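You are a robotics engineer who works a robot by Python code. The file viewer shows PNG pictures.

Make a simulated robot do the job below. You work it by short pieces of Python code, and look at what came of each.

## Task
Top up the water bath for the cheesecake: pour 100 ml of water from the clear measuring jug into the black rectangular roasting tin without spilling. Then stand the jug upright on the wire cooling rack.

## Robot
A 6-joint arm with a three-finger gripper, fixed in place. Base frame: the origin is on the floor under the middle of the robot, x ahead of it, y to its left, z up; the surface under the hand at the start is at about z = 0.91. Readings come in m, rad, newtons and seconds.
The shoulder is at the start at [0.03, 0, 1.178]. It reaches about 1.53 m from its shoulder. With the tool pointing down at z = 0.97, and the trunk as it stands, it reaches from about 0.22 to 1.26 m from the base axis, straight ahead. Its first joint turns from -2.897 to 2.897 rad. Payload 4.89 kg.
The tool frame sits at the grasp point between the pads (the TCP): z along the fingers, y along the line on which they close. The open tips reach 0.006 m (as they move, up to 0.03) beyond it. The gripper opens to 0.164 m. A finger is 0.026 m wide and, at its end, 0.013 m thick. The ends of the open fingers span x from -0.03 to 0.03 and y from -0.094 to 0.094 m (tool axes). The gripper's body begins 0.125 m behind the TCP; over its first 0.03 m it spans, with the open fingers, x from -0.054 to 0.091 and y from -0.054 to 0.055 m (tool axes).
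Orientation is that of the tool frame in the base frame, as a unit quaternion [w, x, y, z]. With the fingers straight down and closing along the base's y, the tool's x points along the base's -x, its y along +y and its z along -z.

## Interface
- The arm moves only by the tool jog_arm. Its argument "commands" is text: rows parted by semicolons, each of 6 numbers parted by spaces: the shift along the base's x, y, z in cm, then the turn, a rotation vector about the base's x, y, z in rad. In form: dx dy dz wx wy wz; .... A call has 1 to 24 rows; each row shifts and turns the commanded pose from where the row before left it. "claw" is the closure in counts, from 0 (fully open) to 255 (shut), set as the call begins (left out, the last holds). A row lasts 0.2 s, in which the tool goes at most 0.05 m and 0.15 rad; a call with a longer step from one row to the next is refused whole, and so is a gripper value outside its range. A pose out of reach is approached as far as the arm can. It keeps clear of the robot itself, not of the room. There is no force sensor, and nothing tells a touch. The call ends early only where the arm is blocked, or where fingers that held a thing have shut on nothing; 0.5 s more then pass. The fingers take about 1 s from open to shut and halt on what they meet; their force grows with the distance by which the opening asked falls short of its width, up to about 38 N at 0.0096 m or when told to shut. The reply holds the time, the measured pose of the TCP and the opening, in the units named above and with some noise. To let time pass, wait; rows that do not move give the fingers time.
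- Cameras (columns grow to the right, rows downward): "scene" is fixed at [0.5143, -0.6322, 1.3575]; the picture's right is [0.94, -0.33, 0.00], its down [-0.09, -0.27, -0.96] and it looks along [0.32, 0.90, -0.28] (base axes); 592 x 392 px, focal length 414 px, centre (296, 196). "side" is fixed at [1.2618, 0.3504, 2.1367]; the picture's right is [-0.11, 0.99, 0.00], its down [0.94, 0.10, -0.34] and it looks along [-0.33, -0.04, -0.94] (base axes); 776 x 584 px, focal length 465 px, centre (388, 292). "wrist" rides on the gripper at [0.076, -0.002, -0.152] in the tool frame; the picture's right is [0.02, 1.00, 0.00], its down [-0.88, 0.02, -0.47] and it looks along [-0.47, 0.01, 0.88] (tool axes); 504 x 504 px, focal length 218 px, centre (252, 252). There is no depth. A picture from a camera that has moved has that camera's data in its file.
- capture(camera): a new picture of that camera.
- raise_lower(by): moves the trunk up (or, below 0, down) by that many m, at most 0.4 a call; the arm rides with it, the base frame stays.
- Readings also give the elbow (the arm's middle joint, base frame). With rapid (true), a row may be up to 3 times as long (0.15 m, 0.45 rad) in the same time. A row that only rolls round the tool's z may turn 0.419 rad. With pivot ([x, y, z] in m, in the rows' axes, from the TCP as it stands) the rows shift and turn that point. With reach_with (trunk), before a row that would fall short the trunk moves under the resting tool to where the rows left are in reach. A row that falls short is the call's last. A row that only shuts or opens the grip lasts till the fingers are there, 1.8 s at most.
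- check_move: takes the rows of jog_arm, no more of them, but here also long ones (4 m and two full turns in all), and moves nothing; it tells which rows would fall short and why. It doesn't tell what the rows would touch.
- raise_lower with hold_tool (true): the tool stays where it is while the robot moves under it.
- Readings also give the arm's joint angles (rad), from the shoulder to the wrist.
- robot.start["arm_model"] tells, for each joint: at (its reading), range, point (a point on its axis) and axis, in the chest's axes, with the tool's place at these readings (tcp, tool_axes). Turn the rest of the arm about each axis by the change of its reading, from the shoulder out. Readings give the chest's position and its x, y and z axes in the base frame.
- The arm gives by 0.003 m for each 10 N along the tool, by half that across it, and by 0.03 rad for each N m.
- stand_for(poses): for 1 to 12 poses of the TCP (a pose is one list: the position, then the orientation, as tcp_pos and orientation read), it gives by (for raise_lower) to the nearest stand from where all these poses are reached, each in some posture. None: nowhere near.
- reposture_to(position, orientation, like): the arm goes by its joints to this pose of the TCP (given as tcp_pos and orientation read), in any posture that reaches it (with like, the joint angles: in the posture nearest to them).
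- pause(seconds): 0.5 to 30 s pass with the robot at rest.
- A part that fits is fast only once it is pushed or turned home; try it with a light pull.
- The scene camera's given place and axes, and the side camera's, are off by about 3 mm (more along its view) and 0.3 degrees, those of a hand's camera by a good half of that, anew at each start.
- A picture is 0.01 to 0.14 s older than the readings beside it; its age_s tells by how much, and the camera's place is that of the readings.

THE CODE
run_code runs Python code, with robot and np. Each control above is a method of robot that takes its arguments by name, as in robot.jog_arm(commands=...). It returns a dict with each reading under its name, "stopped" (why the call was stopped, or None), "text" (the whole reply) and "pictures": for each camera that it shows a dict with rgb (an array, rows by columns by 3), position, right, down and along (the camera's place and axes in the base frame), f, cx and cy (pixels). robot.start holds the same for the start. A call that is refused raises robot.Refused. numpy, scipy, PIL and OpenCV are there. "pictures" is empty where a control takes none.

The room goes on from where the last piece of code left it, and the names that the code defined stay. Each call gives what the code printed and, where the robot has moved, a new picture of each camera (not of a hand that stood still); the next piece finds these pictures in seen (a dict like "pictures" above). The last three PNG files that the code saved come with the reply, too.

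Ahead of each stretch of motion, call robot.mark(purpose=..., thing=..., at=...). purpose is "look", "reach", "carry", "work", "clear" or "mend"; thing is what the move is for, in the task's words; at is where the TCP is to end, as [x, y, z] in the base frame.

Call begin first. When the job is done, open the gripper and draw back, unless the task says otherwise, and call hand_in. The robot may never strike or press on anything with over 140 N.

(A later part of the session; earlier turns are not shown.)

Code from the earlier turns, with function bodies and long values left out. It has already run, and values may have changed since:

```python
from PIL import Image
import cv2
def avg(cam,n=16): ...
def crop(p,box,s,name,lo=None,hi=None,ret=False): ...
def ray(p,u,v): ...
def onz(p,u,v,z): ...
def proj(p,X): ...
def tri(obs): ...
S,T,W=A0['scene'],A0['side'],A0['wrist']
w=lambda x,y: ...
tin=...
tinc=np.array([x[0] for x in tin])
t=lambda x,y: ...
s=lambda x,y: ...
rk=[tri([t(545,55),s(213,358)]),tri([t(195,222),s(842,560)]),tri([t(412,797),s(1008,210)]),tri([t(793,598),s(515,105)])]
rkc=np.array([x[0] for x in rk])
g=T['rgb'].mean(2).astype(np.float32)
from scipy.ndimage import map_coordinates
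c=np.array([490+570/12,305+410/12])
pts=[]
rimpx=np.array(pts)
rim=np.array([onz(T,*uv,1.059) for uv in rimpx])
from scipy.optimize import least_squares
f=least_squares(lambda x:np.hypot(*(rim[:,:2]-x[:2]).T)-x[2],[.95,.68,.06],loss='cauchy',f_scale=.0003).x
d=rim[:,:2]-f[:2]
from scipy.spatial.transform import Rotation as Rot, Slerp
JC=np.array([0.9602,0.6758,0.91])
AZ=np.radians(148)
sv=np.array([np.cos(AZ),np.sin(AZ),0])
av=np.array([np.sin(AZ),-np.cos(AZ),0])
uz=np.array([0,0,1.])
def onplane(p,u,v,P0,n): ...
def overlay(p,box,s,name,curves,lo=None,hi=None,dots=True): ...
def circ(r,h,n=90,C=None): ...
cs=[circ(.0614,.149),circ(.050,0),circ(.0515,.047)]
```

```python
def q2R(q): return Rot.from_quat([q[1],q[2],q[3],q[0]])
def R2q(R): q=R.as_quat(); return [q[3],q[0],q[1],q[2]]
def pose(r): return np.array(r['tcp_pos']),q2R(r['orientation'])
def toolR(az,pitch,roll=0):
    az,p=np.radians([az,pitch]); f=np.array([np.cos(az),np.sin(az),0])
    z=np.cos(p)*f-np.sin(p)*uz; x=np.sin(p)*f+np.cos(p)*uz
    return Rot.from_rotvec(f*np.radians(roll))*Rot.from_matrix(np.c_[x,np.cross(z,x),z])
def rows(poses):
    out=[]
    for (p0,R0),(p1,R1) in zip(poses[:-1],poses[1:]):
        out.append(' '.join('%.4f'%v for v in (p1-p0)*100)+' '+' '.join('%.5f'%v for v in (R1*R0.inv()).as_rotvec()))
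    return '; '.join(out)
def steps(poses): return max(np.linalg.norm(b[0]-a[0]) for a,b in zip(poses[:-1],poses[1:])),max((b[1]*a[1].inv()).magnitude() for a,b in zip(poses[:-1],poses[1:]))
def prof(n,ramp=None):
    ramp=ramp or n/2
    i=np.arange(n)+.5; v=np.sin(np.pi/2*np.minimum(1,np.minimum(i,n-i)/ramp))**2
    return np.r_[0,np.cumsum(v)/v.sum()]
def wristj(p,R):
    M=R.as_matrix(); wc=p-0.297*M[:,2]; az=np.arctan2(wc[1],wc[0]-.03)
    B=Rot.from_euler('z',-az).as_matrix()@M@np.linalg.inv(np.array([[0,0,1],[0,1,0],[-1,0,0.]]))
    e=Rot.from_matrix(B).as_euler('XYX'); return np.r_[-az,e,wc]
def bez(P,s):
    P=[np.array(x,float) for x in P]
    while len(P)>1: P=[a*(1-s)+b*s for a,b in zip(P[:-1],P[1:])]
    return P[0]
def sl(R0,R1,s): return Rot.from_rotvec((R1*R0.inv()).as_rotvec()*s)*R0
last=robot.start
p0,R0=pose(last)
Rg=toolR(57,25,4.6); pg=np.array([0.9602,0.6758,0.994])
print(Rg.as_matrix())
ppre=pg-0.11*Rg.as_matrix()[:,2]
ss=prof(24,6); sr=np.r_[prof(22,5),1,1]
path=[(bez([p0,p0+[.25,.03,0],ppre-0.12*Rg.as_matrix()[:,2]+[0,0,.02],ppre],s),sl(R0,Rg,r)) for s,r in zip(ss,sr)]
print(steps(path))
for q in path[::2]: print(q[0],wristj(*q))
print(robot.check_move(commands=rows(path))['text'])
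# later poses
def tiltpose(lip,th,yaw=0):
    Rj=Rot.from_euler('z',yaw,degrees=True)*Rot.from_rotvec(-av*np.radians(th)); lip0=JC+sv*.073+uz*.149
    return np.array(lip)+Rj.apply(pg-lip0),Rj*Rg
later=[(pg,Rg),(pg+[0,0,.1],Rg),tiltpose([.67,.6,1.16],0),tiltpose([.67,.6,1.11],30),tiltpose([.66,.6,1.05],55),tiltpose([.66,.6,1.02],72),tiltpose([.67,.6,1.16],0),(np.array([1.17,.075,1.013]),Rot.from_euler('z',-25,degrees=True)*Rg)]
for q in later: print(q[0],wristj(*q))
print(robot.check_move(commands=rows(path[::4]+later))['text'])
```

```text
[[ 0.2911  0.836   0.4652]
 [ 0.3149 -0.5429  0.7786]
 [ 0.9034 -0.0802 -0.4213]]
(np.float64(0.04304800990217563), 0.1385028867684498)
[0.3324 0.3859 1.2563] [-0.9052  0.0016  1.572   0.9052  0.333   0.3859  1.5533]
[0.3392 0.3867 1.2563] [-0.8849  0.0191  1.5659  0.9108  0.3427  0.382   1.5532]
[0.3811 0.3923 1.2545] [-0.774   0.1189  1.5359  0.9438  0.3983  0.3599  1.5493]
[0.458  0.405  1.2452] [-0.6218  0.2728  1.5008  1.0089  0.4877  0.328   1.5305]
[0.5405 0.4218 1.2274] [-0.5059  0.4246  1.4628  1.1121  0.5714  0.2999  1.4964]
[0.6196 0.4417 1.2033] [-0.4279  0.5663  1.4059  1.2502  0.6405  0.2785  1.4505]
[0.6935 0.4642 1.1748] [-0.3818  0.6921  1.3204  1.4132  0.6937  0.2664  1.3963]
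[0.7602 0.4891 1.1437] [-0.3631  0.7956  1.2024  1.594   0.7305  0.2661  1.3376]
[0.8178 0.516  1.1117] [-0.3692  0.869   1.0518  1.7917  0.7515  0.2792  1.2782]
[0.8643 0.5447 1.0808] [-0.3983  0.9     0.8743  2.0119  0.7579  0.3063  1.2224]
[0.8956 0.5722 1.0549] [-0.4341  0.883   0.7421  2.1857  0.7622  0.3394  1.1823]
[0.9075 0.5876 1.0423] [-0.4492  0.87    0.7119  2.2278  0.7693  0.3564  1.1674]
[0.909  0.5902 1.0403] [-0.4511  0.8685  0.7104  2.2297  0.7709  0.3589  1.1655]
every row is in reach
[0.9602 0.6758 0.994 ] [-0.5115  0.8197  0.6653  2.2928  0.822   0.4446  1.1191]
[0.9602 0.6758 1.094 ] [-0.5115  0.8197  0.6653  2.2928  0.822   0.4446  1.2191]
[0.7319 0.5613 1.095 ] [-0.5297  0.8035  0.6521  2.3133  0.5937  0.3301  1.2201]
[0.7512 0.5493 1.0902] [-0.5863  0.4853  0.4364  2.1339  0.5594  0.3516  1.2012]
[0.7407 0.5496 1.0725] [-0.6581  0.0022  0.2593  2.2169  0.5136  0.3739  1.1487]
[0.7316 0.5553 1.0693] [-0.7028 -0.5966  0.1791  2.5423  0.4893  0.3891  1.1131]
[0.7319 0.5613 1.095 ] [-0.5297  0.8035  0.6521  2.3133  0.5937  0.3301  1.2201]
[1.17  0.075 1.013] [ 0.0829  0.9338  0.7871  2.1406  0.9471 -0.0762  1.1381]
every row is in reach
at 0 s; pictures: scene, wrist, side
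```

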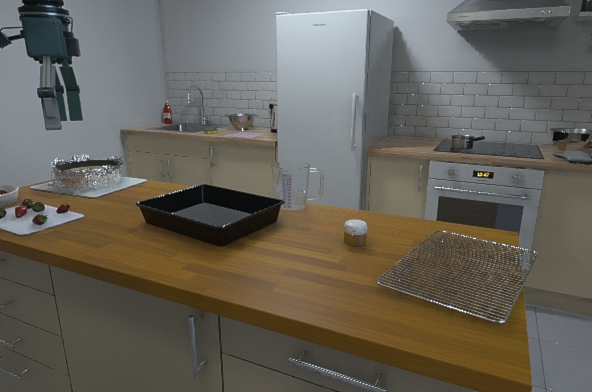

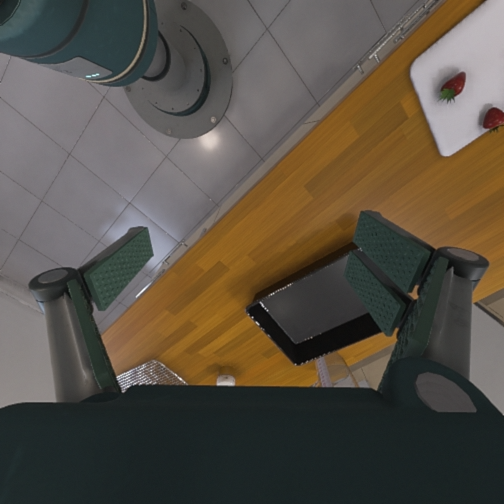

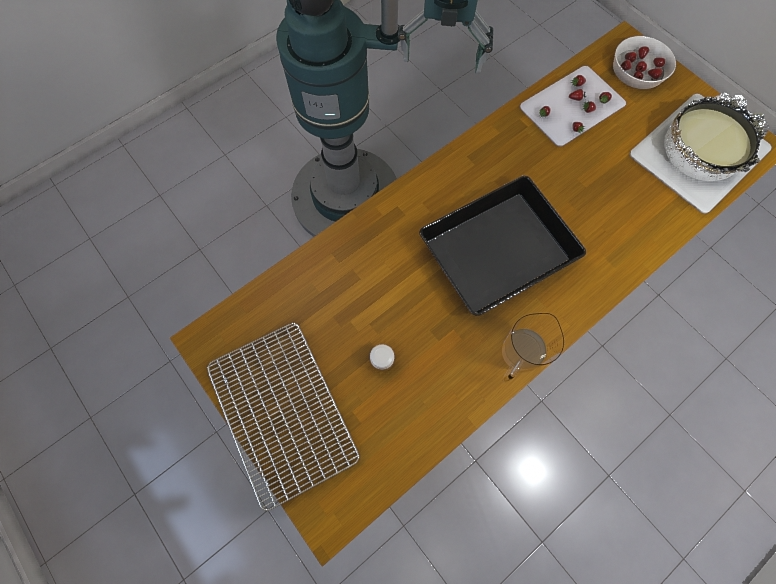

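```python
def go(path,**k):
    global last,cmd
    last=robot.jog_arm(commands=rows(path),**k); cmd=path[-1]
    p,R=pose(last)
    print('t',last['t'],'stopped',last['stopped'],'p',p,'err mm',(p-cmd[0])*1000,'deg',np.degrees((R*cmd[1].inv()).as_rotvec()),'w',last['width'],last['joint angles'])
    return last
robot.mark(purpose='reach',thing='clear measuring jug',at=pg.tolist())
go(path,claw=40)
A1={c:avg(c,24 if c=='wrist' else 8) for c in ['scene','side','wrist']}; r1=last
crop(A1['wrist'],(120,90,390,400),4,'a.png',0,220)
overlay(A1['wrist'],(0,0,504,504),2,'b.png',cs)
```

```text
t 5.1 stopped None p [0.9104 0.5902 1.0417] err mm [1.3704 0.0409 1.3617] deg [-0.2078 -0.0377  0.1269] w 0.1378 [-0.45, 0.75, 0.0, 2.517, 0.866, 0.714, 2.229]
at 5 s; pictures: scene, wrist, side, a.png, b.png
```

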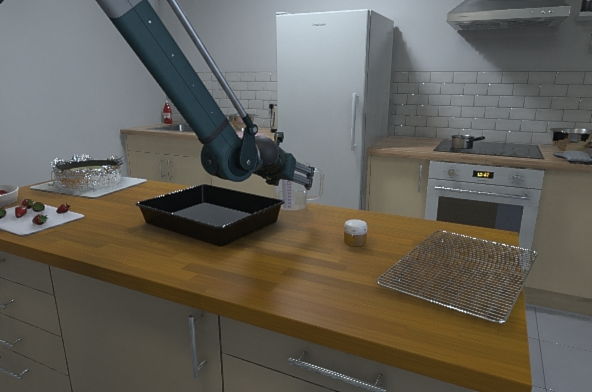

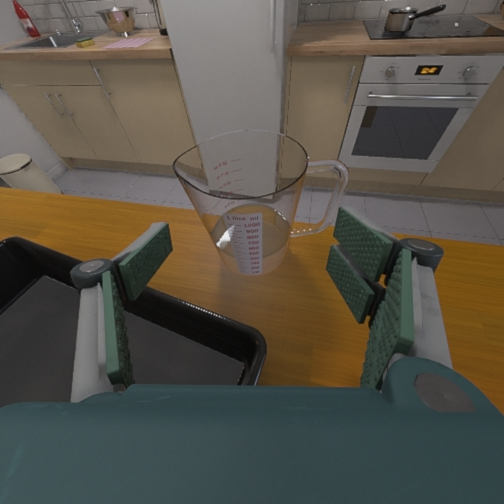

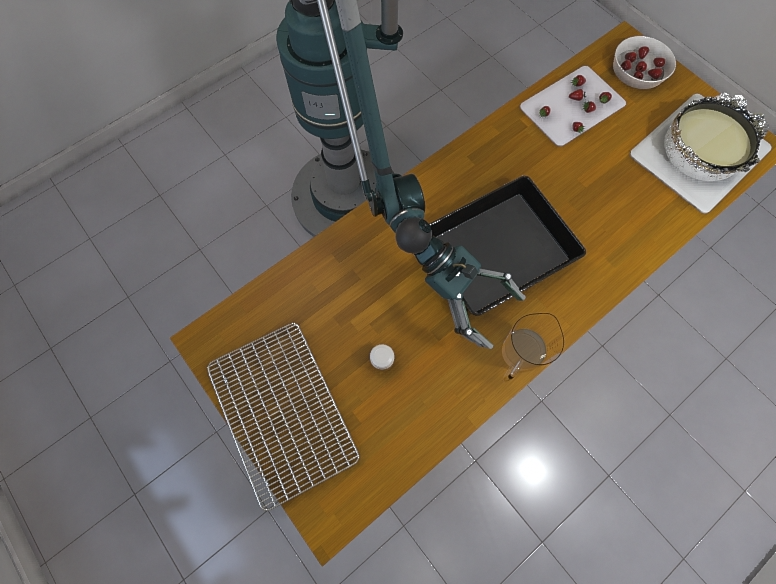

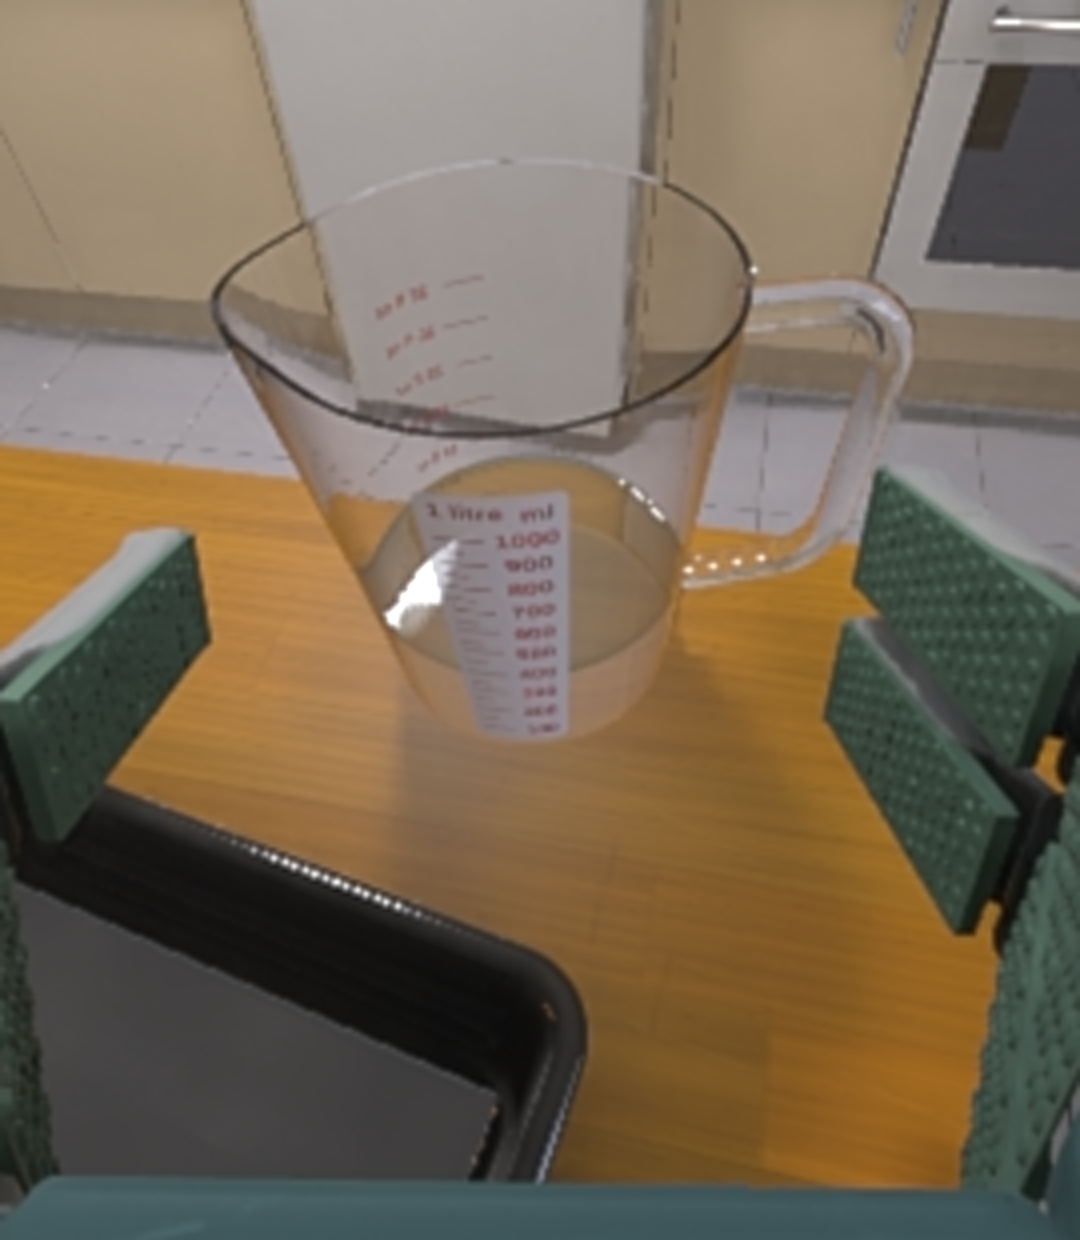

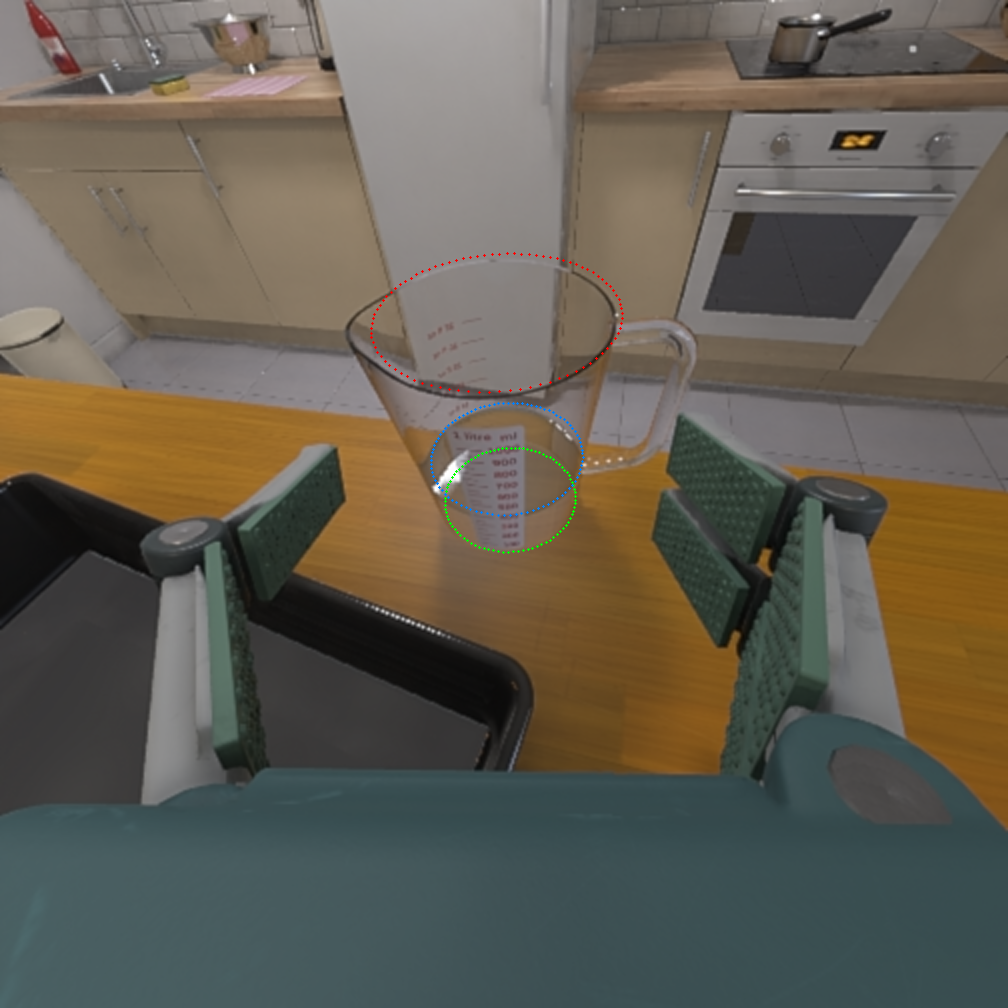

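```python
W1=avg('wrist',64)
print({a:b for a,b in W1.items() if a!='rgb'})
crop(W1,(205,195,300,285),12,'a.png',60,190)
crop(W1,(275,145,365,250),11,'b.png',40,210)
crop(W1,(165,120,315,220),8,'c.png',40,210)
```

```text
{'position': array([0.8595, 0.4963, 1.1751]), 'right': array([ 0.8432, -0.5343, -0.0584]), 'down': array([-0.4589, -0.6588, -0.5961]), 'along': array([ 0.28  ,  0.5295, -0.8008]), 'f': 218.5, 'cx': 252.0, 'cy': 252.0, 'age_s': 0.04, 't': None, 'sd': np.float64(5.162977182770568)}
at 5 s; pictures: a.png, b.png, c.png
```

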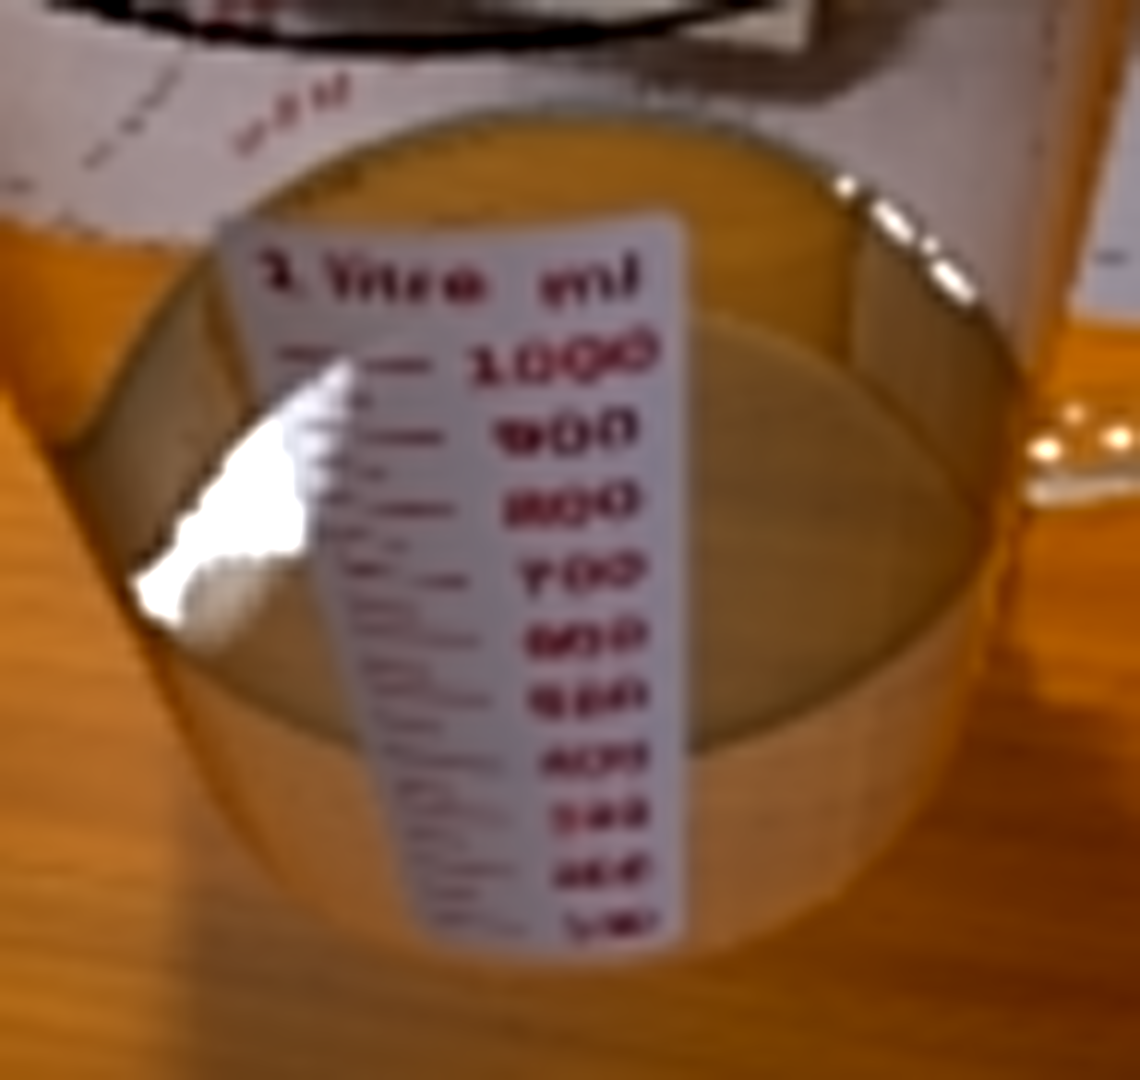

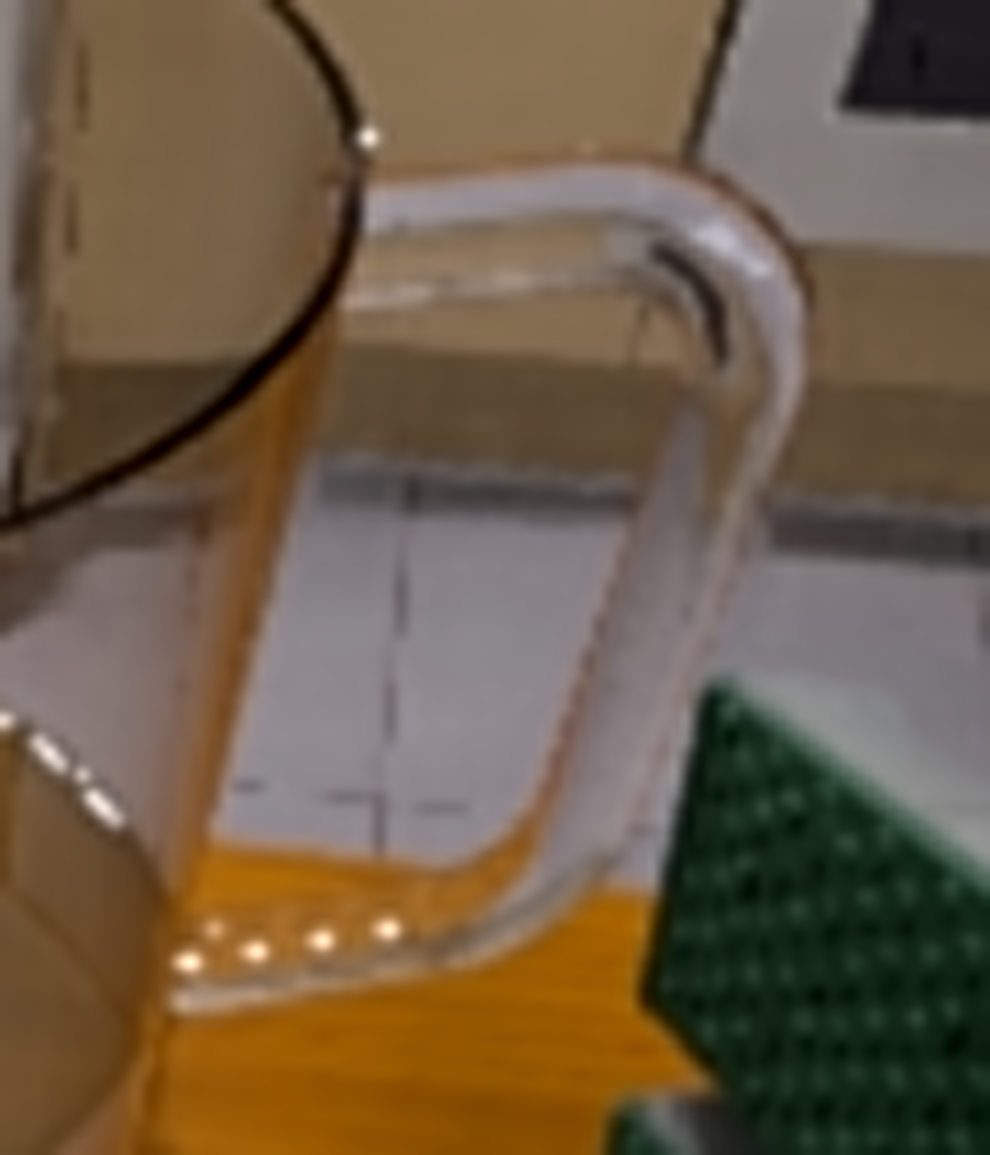

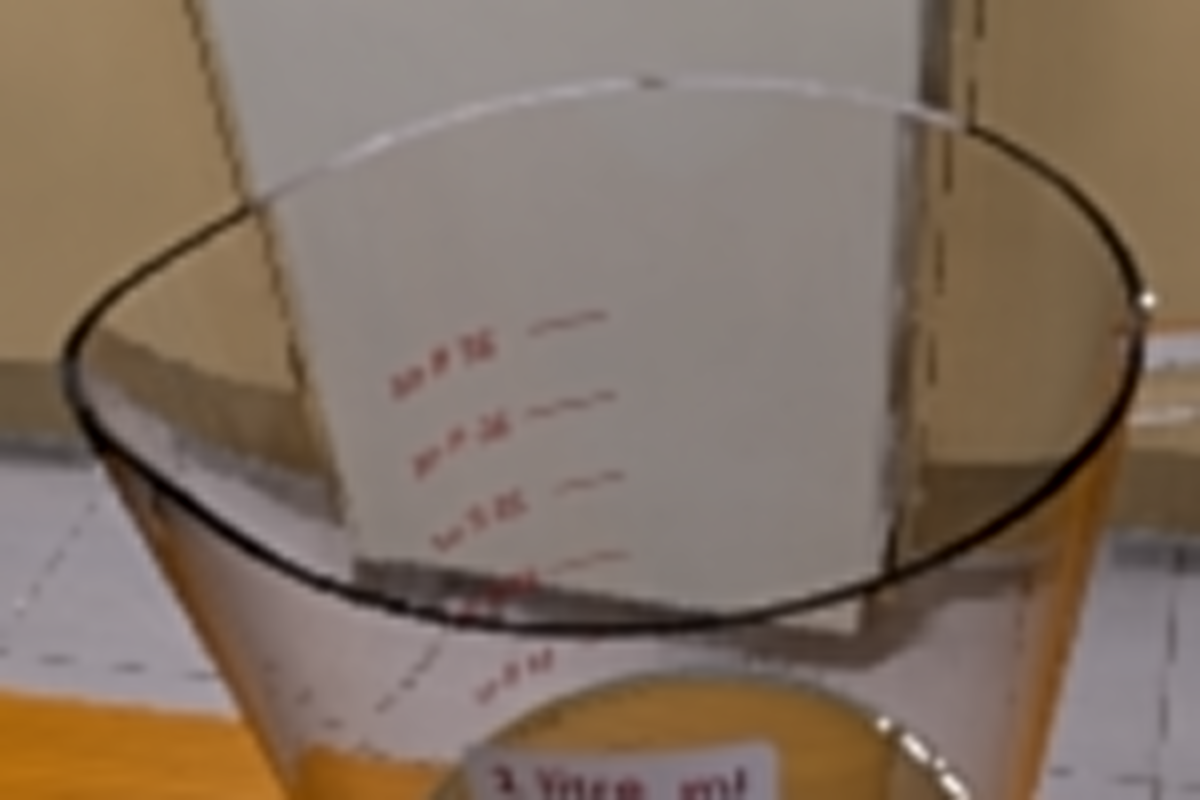

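```python
from scipy.optimize import brentq
from scipy.spatial import cKDTree
cv=lambda L,b,s:np.array(L,float)/s+b
rimW=cv([(70,370),(85,335),(130,288),(190,242),(245,210),(300,182),(380,146),(470,115),(560,93),(650,82),(740,81),(820,88),(905,106),(985,132),(1060,178),(1110,232),(1133,280),(1133,365),(1105,425),(1060,477),(980,535),(900,572),(800,604),(700,622),(600,628),(500,622),(400,604),(320,579),(240,540),(165,490),(100,440),(78,405)],[165,120],8)
watW=cv([(110,405),(150,335),(200,262),(270,200),(350,155),(450,118),(560,104),(660,110),(760,137),(820,168),(990,320),(1020,385),(985,560),(950,612),(900,660),(830,708),(760,737),(705,753),(340,745),(270,718),(215,682),(160,635)],[205,195],12)
tick=cv([(410,365),(425,437),(440,509),(450,581),(465,640),(475,701),(485,765),(495,818),(505,871),(510,929)],[205,195],12); tickV=np.arange(1000,0,-100)
oz=cv([(600,315),(608,396),(615,474),(622,554)],[165,120],8); ozV=np.array([35,30,25,20])*28.413
silW=np.r_[cv([(325,400),(290,530),(250,690),(210,840)],[275,145],11),cv([(175,690),(215,780),(5,400)],[205,195],12)]
def cdist(C,pts):
    A=C[:-1];B=C[1:];D=B-A;out=[]
    for q in pts:
        t=np.clip(((q-A)*D).sum(1)/((D*D).sum(1)+1e-12),0,1);E=q-(A+t[:,None]*D);d=np.hypot(*E.T);i=d.argmin()
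        out.append(d[i]*np.sign(D[i,0]*E[i,1]-D[i,1]*E[i,0]))
    return np.array(out)
ph=np.linspace(-np.pi,np.pi,241)
def Vh(h,m):
    r0=rin(m['tb'],m);r1=rin(h,m);return np.pi*(h-m['tb'])*(r0*r0+r0*r1+r1*r1)/3*1e6
def rin(h,m): return m['Rb']+(m['Rt']-m['Rb'])*h/m['H']
def hV(V,m): return brentq(lambda h:Vh(h,m)-V,-.05,.4)
def rimc(m):
    gs=np.exp(-(ph/m['sg'])**2); r=m['Rt']+m['w']/2+m['A']*gs
    return np.c_[r*np.cos(ph),r*np.sin(ph),m['H']-m['dz']*gs]
def ring(r,h): return np.c_[r*np.cos(ph),r*np.sin(ph),np.full(len(ph),h)]
def sild(cam,Rj,pj,pts,m):
    o=Rj.inv().apply(cam['position']-pj);out=[]
    for q in pts:
        d=Rj.inv().apply(ray(cam,*q));X=o+np.linspace(.05,.45,800)[:,None]*d
        out.append((np.hypot(X[:,0],X[:,1])-rin(X[:,2],m)-m['w']).min())
    return np.array(out)
names=['Rb','Rt','H','tb','w','A','sg','dz','hw']
x0=np.r_[JC,0,0,AZ,.048,.0604,.149,.003,.002,.0114,.37,0,.047,0,0]
def unp(x): return Rot.from_rotvec([x[3],x[4],0])*Rot.from_euler('z',x[5]),x[:3],dict(zip(names,x[6:15]))
good=np.abs(np.arange(72)-39)>0
def res(x):
    Rj,pj,m=unp(x); pr=lambda X:proj(W1,pj+Rj.apply(X))
    r=[cdist(pr(rimc(m)),rimW)/.2,cdist(pr(ring(rin(m['hw'],m),m['hw'])),watW)/.3]
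    for q,V in zip(np.r_[tick,oz],np.r_[tickV,ozV]):
        h=hV(V,m); r.append(cdist(pr(ring(rin(h,m)+m['w']+.0003,h)),[q])/.25)
    r.append(sild(W1,Rj,pj,silW,m)/.0005)
    r.append(cdist(proj(T,pj+Rj.apply(rimc(m)))+x[15:17],rimpx[good])/.15)
    r.append([(x[2]-.91)/.002,x[3]/.004,x[4]/.004,(m['w']-.002)/.0005,(m['tb']-.003)/.002,x[15]/1.5,x[16]/1.5])
    return np.concatenate(r)
F=least_squares(res,x0,x_scale=np.r_[[.001]*15,1,1],loss='soft_l1')
Rj1,pj1,M=unp(F.x); print(F.x[:6],np.degrees(F.x[5]),M,F.x[15:],Vh(M['hw'],M)); print(F.fun.round(1))
print(np.sqrt(np.diag(np.linalg.inv(F.jac.T@F.jac))))
n=Rj1.apply([0,1,0])
for nm,(x,y) in dict(top_up=(480,165),top_lo=(480,305),bot_up=(330,895),bot_lo=(330,1000),inner=(610,590),outer=(725,620)).items():
    print(nm,Rj1.inv().apply(onplane(W1,275+x/11,145+y/11,pj1,n)-pj1))
# finger pad corners in tool frame
p1,R1=pose(r1)
for (x,y),sg in [((880,468),1),((853,580),1),((845,625),1),((825,715),1),((962,932),1),((192,535),-1),((210,640),-1),((58,842),-1)]:
    X=onplane(W1,120+x/4,90+y/4,p1+R1.apply([0,sg*.0689,0]),R1.apply([0,1,0])); print(R1.inv().apply(X-p1))
overlay(W1,(160,115,360,290),6,'a.png',[pj1+Rj1.apply(c) for c in [rimc(M),ring(rin(M['hw'],M),M['hw']),ring(M['Rb']+M['w'],0)]],0,220)
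```

```text
[ 0.9585  0.678   0.9086 -0.0051  0.0018  2.5924] 148.53286531405664 {'Rb': np.float64(0.04910553794621634), 'Rt': np.float64(0.06051025468334763), 'H': np.float64(0.14649346713529499), 'tb': np.float64(0.0015983891044989433), 'w': np.float64(0.002109473558696645), 'A': np.float64(0.011890925044465067), 'sg': np.float64(0.4114531542564002), 'dz': np.float64(0.0013890904323035518), 'hw': np.float64(0.04232417648389711)} [-0.7477  0.1004] 330.48247178312056
[-0.2 -0.5 -0.4  1.6  1.1 -0.3 -1.4 -1.4 -0.   0.5  0.4  0.5 -0.   1.3  0.2 -0.9 -1.2 -1.2 -0.6  0.1  0.8  0.3  0.6  0.4 -0.1 -1.  -1.2 -0.5  0.5
  0.7  0.6 -1.9  1.5 -1.8 -0.8  0.   0.4  1.6  1.3  0.6 -0.9 -2.7 -0.8  1.8  1.   1.1  0.6  0.3 -1.  -1.7 -0.8  0.8  1.2  2.9 -0.5 -1.  -0.4  1.4
 -0.3 -0.4  1.4  0.2 -0.3  1.7  0.5  0.2  0.1 -2.2  0.7  0.2  0.1 -0.5 -2.2 -2.2  5.6  0.6 -0.1 -0.2  1.2 -0.9  1.6 -0.9  0.3  0.1 -0.3 -0.1 -0.5
 -0.   0.4 -0.   0.7 -0.3 -0.9  0.1  2.  -0.8  1.1  0.5  0.7  0.3  0.4  0.2  0.1  0.2 -0.1 -0.8 -0.4 -0.9 -0.8  0.8 -1.7  1.2  1.1  0.7  0.8 -0.4
 -0.6  0.2  0.4  0.1  0.2  0.2  0.   0.7  0.1 -0.  -1.5 -0.3  0.6 -0.2 -1.1 -1.3  0.2  2.6  0.9  1.2  0.8 -0.2  0.3 -0.3 -1.3 -1.3  0.4  1.3 -0.6
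  2.2 -0.7 -1.3  0.4  0.2 -0.7 -0.5  0.1]
[0.0003 0.0005 0.0019 0.0016 0.0015 0.0083 0.0003 0.0001 0.0019 0.0019 0.0002 0.0003 0.0095 0.0005 0.002  0.108  0.1101]
top_up [-0.0745 -0.      0.1399]
top_lo [-0.0772 -0.      0.1251]
bot_up [-0.0736  0.      0.0424]
bot_lo [-0.0763  0.      0.0223]
inner [-0.0979  0.      0.0887]
outer [-0.1116  0.      0.0835]
[0.0266 0.0689 0.0169]
[0.0017 0.0689 0.0183]
[-0.0087  0.0689  0.0174]
[-0.0321  0.0689  0.0178]
[-0.028   0.0689 -0.0523]
[ 0.0107 -0.0689  0.0138]
[-0.0134 -0.0689  0.0138]
[-0.011  -0.0689 -0.0542]
at 5 s; pictures: a.png
```

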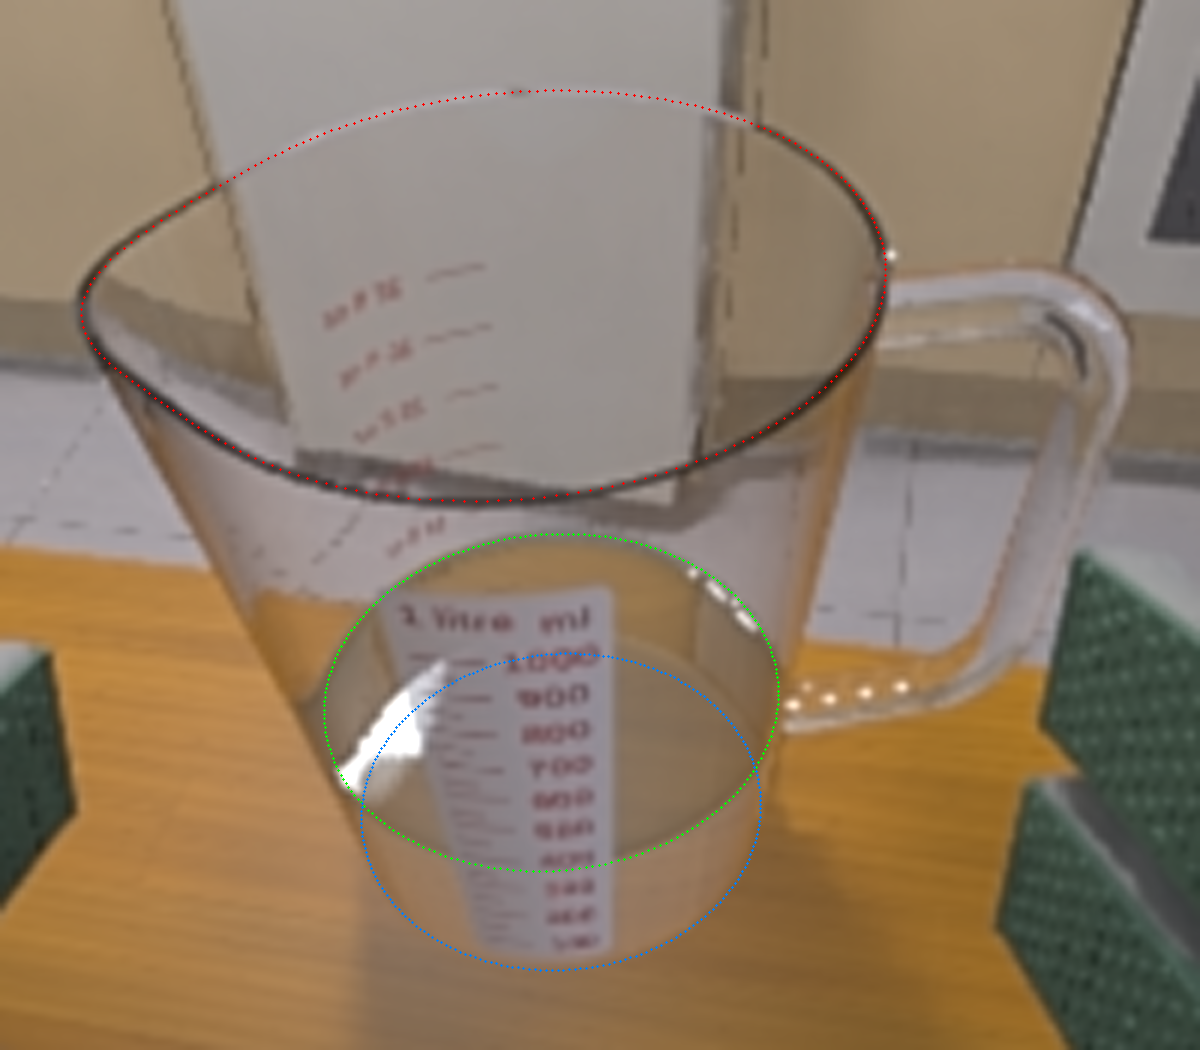

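```python
Rg=toolR(58,25,4.5); pg=np.array([0.959,0.678,0.9955])+0.004*Rg.as_matrix()[:,2]
pa,Ra=cmd
path=[(pa+(pg-pa)*s,sl(Ra,Rg,s)) for s in prof(9,3)]
robot.mark(purpose='reach',thing='clear measuring jug',at=pg.tolist())
go(path); r2=last
W2=avg('wrist',48); S2=avg('scene',8); T2=avg('side',8)
overlay(W2,(0,0,504,400),2,'a.png',[pj1+Rj1.apply(c) for c in [rimc(M),ring(rin(M['hw'],M),M['hw']),ring(M['Rb']+M['w'],0)]],0,220)
crop(S2,(230,130,340,230),9,'b.png',0,180)
crop(T2,(450,265,590,395),7,'c.png',0,190)
```

```text
t 7.2 stopped None p [0.9596 0.6819 0.9944] err mm [-1.2086  0.7553  0.5853] deg [-0.2584  0.1548 -0.2382] w 0.1378 [-0.515, 0.906, 0.0, 2.454, 0.822, 0.677, 2.285]
at 7 s; pictures: scene, wrist, side, a.png, b.png, c.png
```

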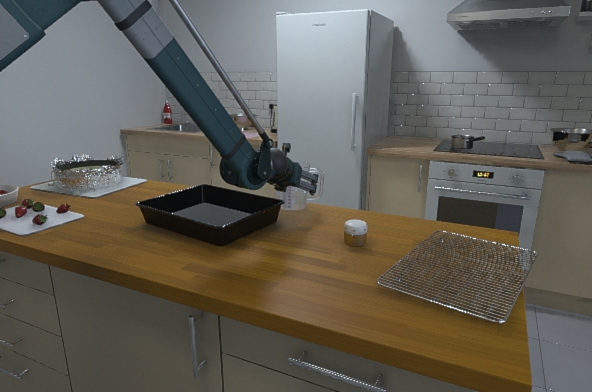

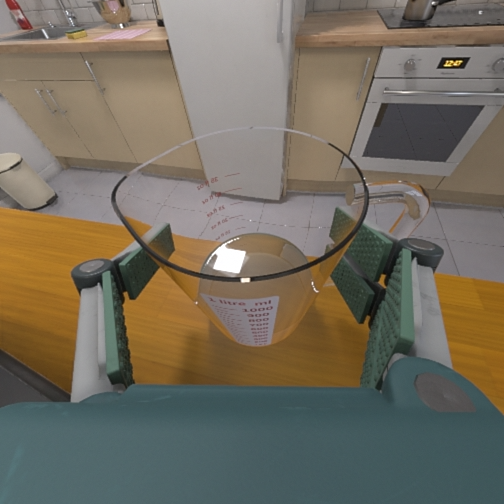

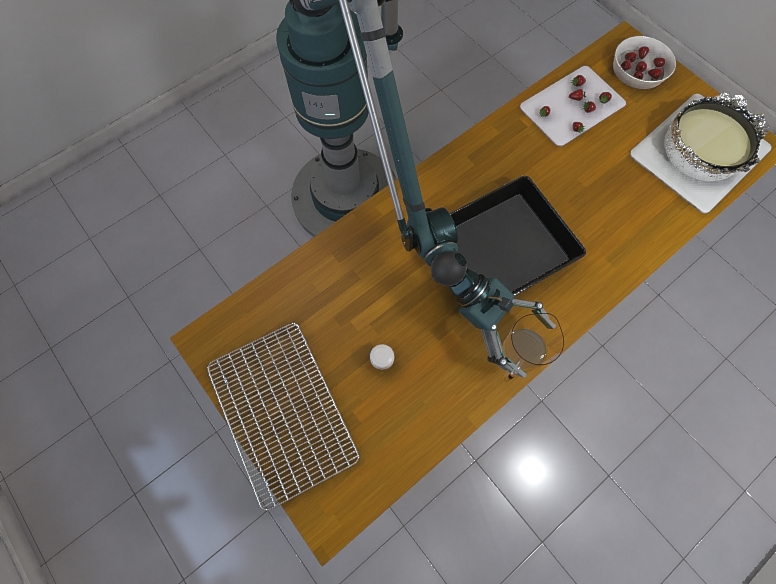

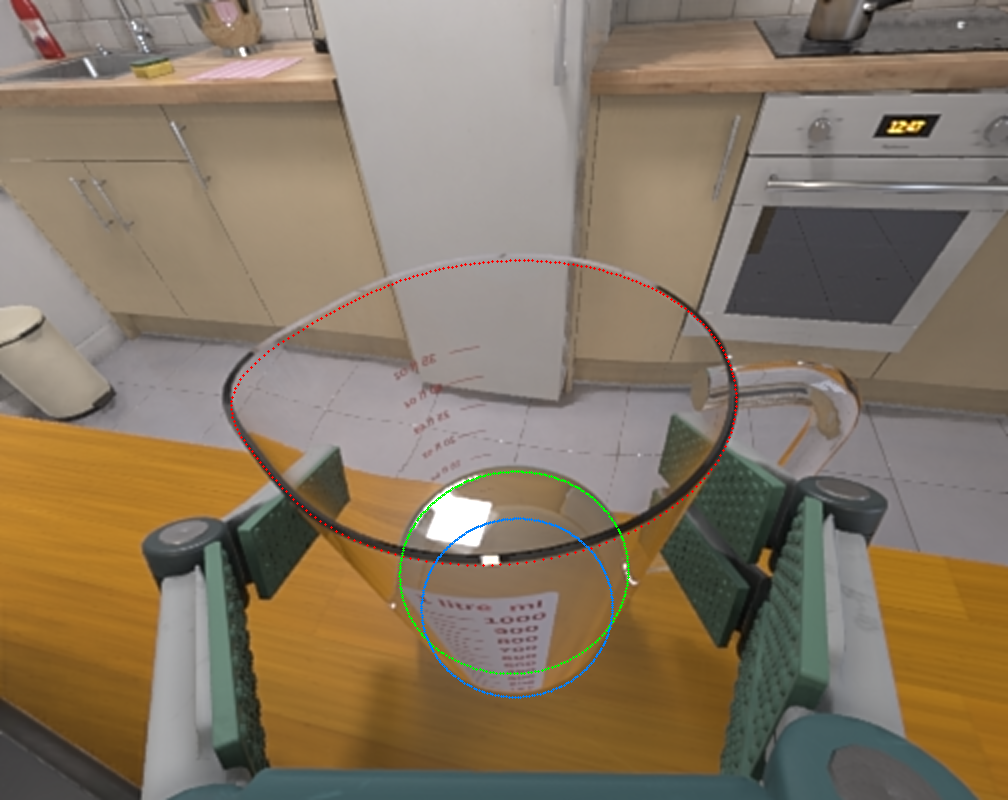

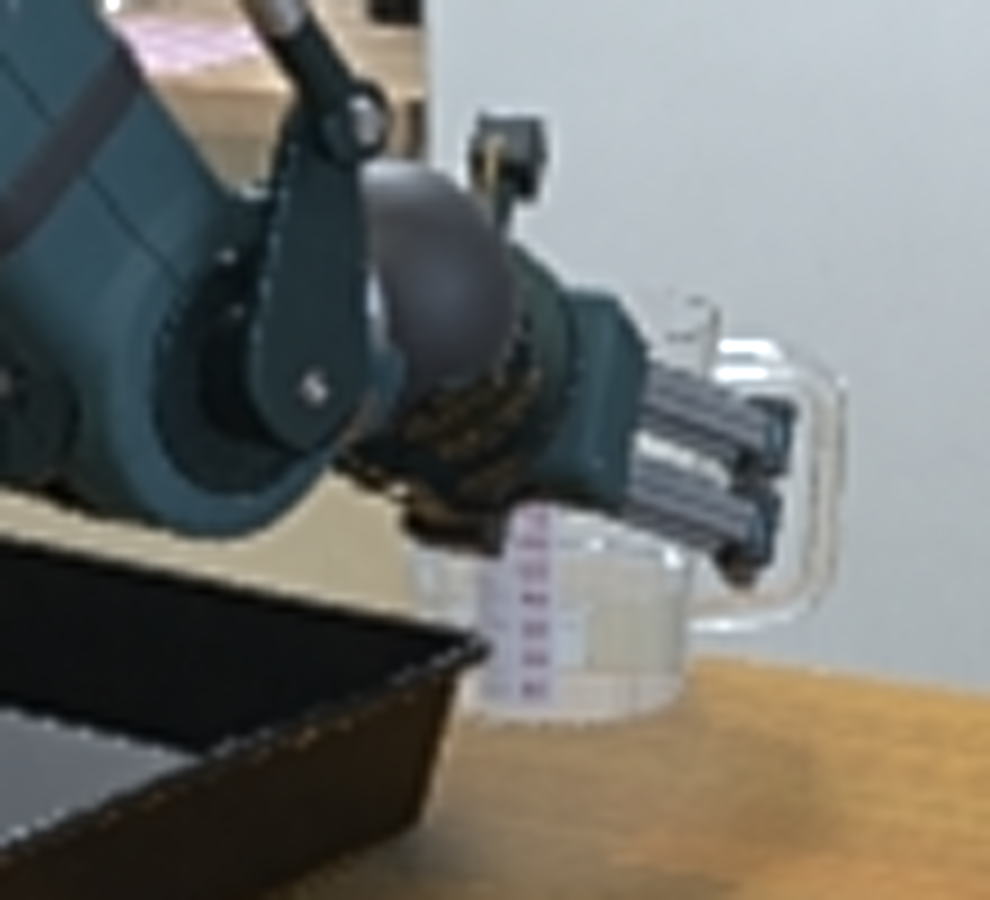

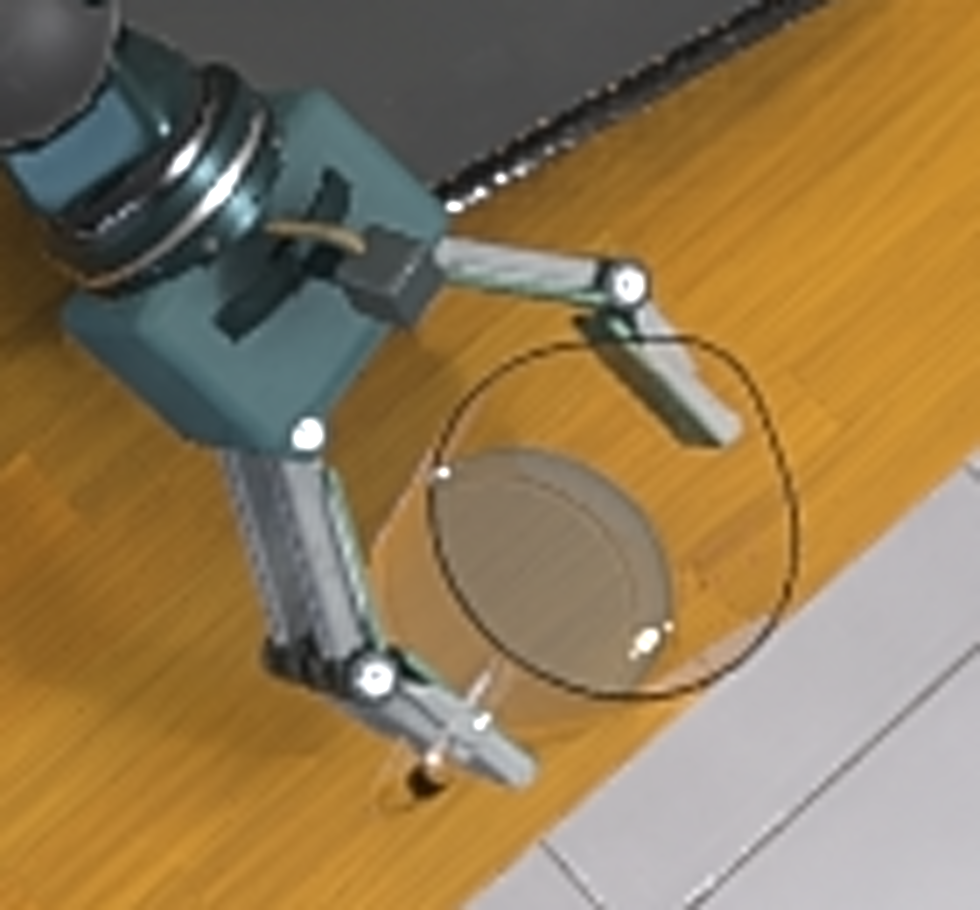

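```python
go([cmd,cmd],claw=255); r3=last
W3=avg('wrist',48); S3=avg('scene',8); T3=avg('side',8)
overlay(W3,(0,0,504,400),2,'a.png',[pj1+Rj1.apply(c) for c in [rimc(M),ring(rin(M['hw'],M),M['hw']),ring(M['Rb']+M['w'],0)]],0,220)
crop(W2,(180,160,330,355),7,'b.png',50,200)
crop(W3,(180,160,330,355),7,'c.png',50,200)
```

```text
t 8.9 stopped None p [0.9599 0.6817 0.9944] err mm [-0.9086  0.5553  0.5853] deg [-0.3253 -0.1795 -0.1404] w 0.1157 [-0.515, 0.906, 0.0, 2.454, 0.819, 0.674, 2.281]
at 9 s; pictures: scene, wrist, side, a.png, b.png, c.png
```

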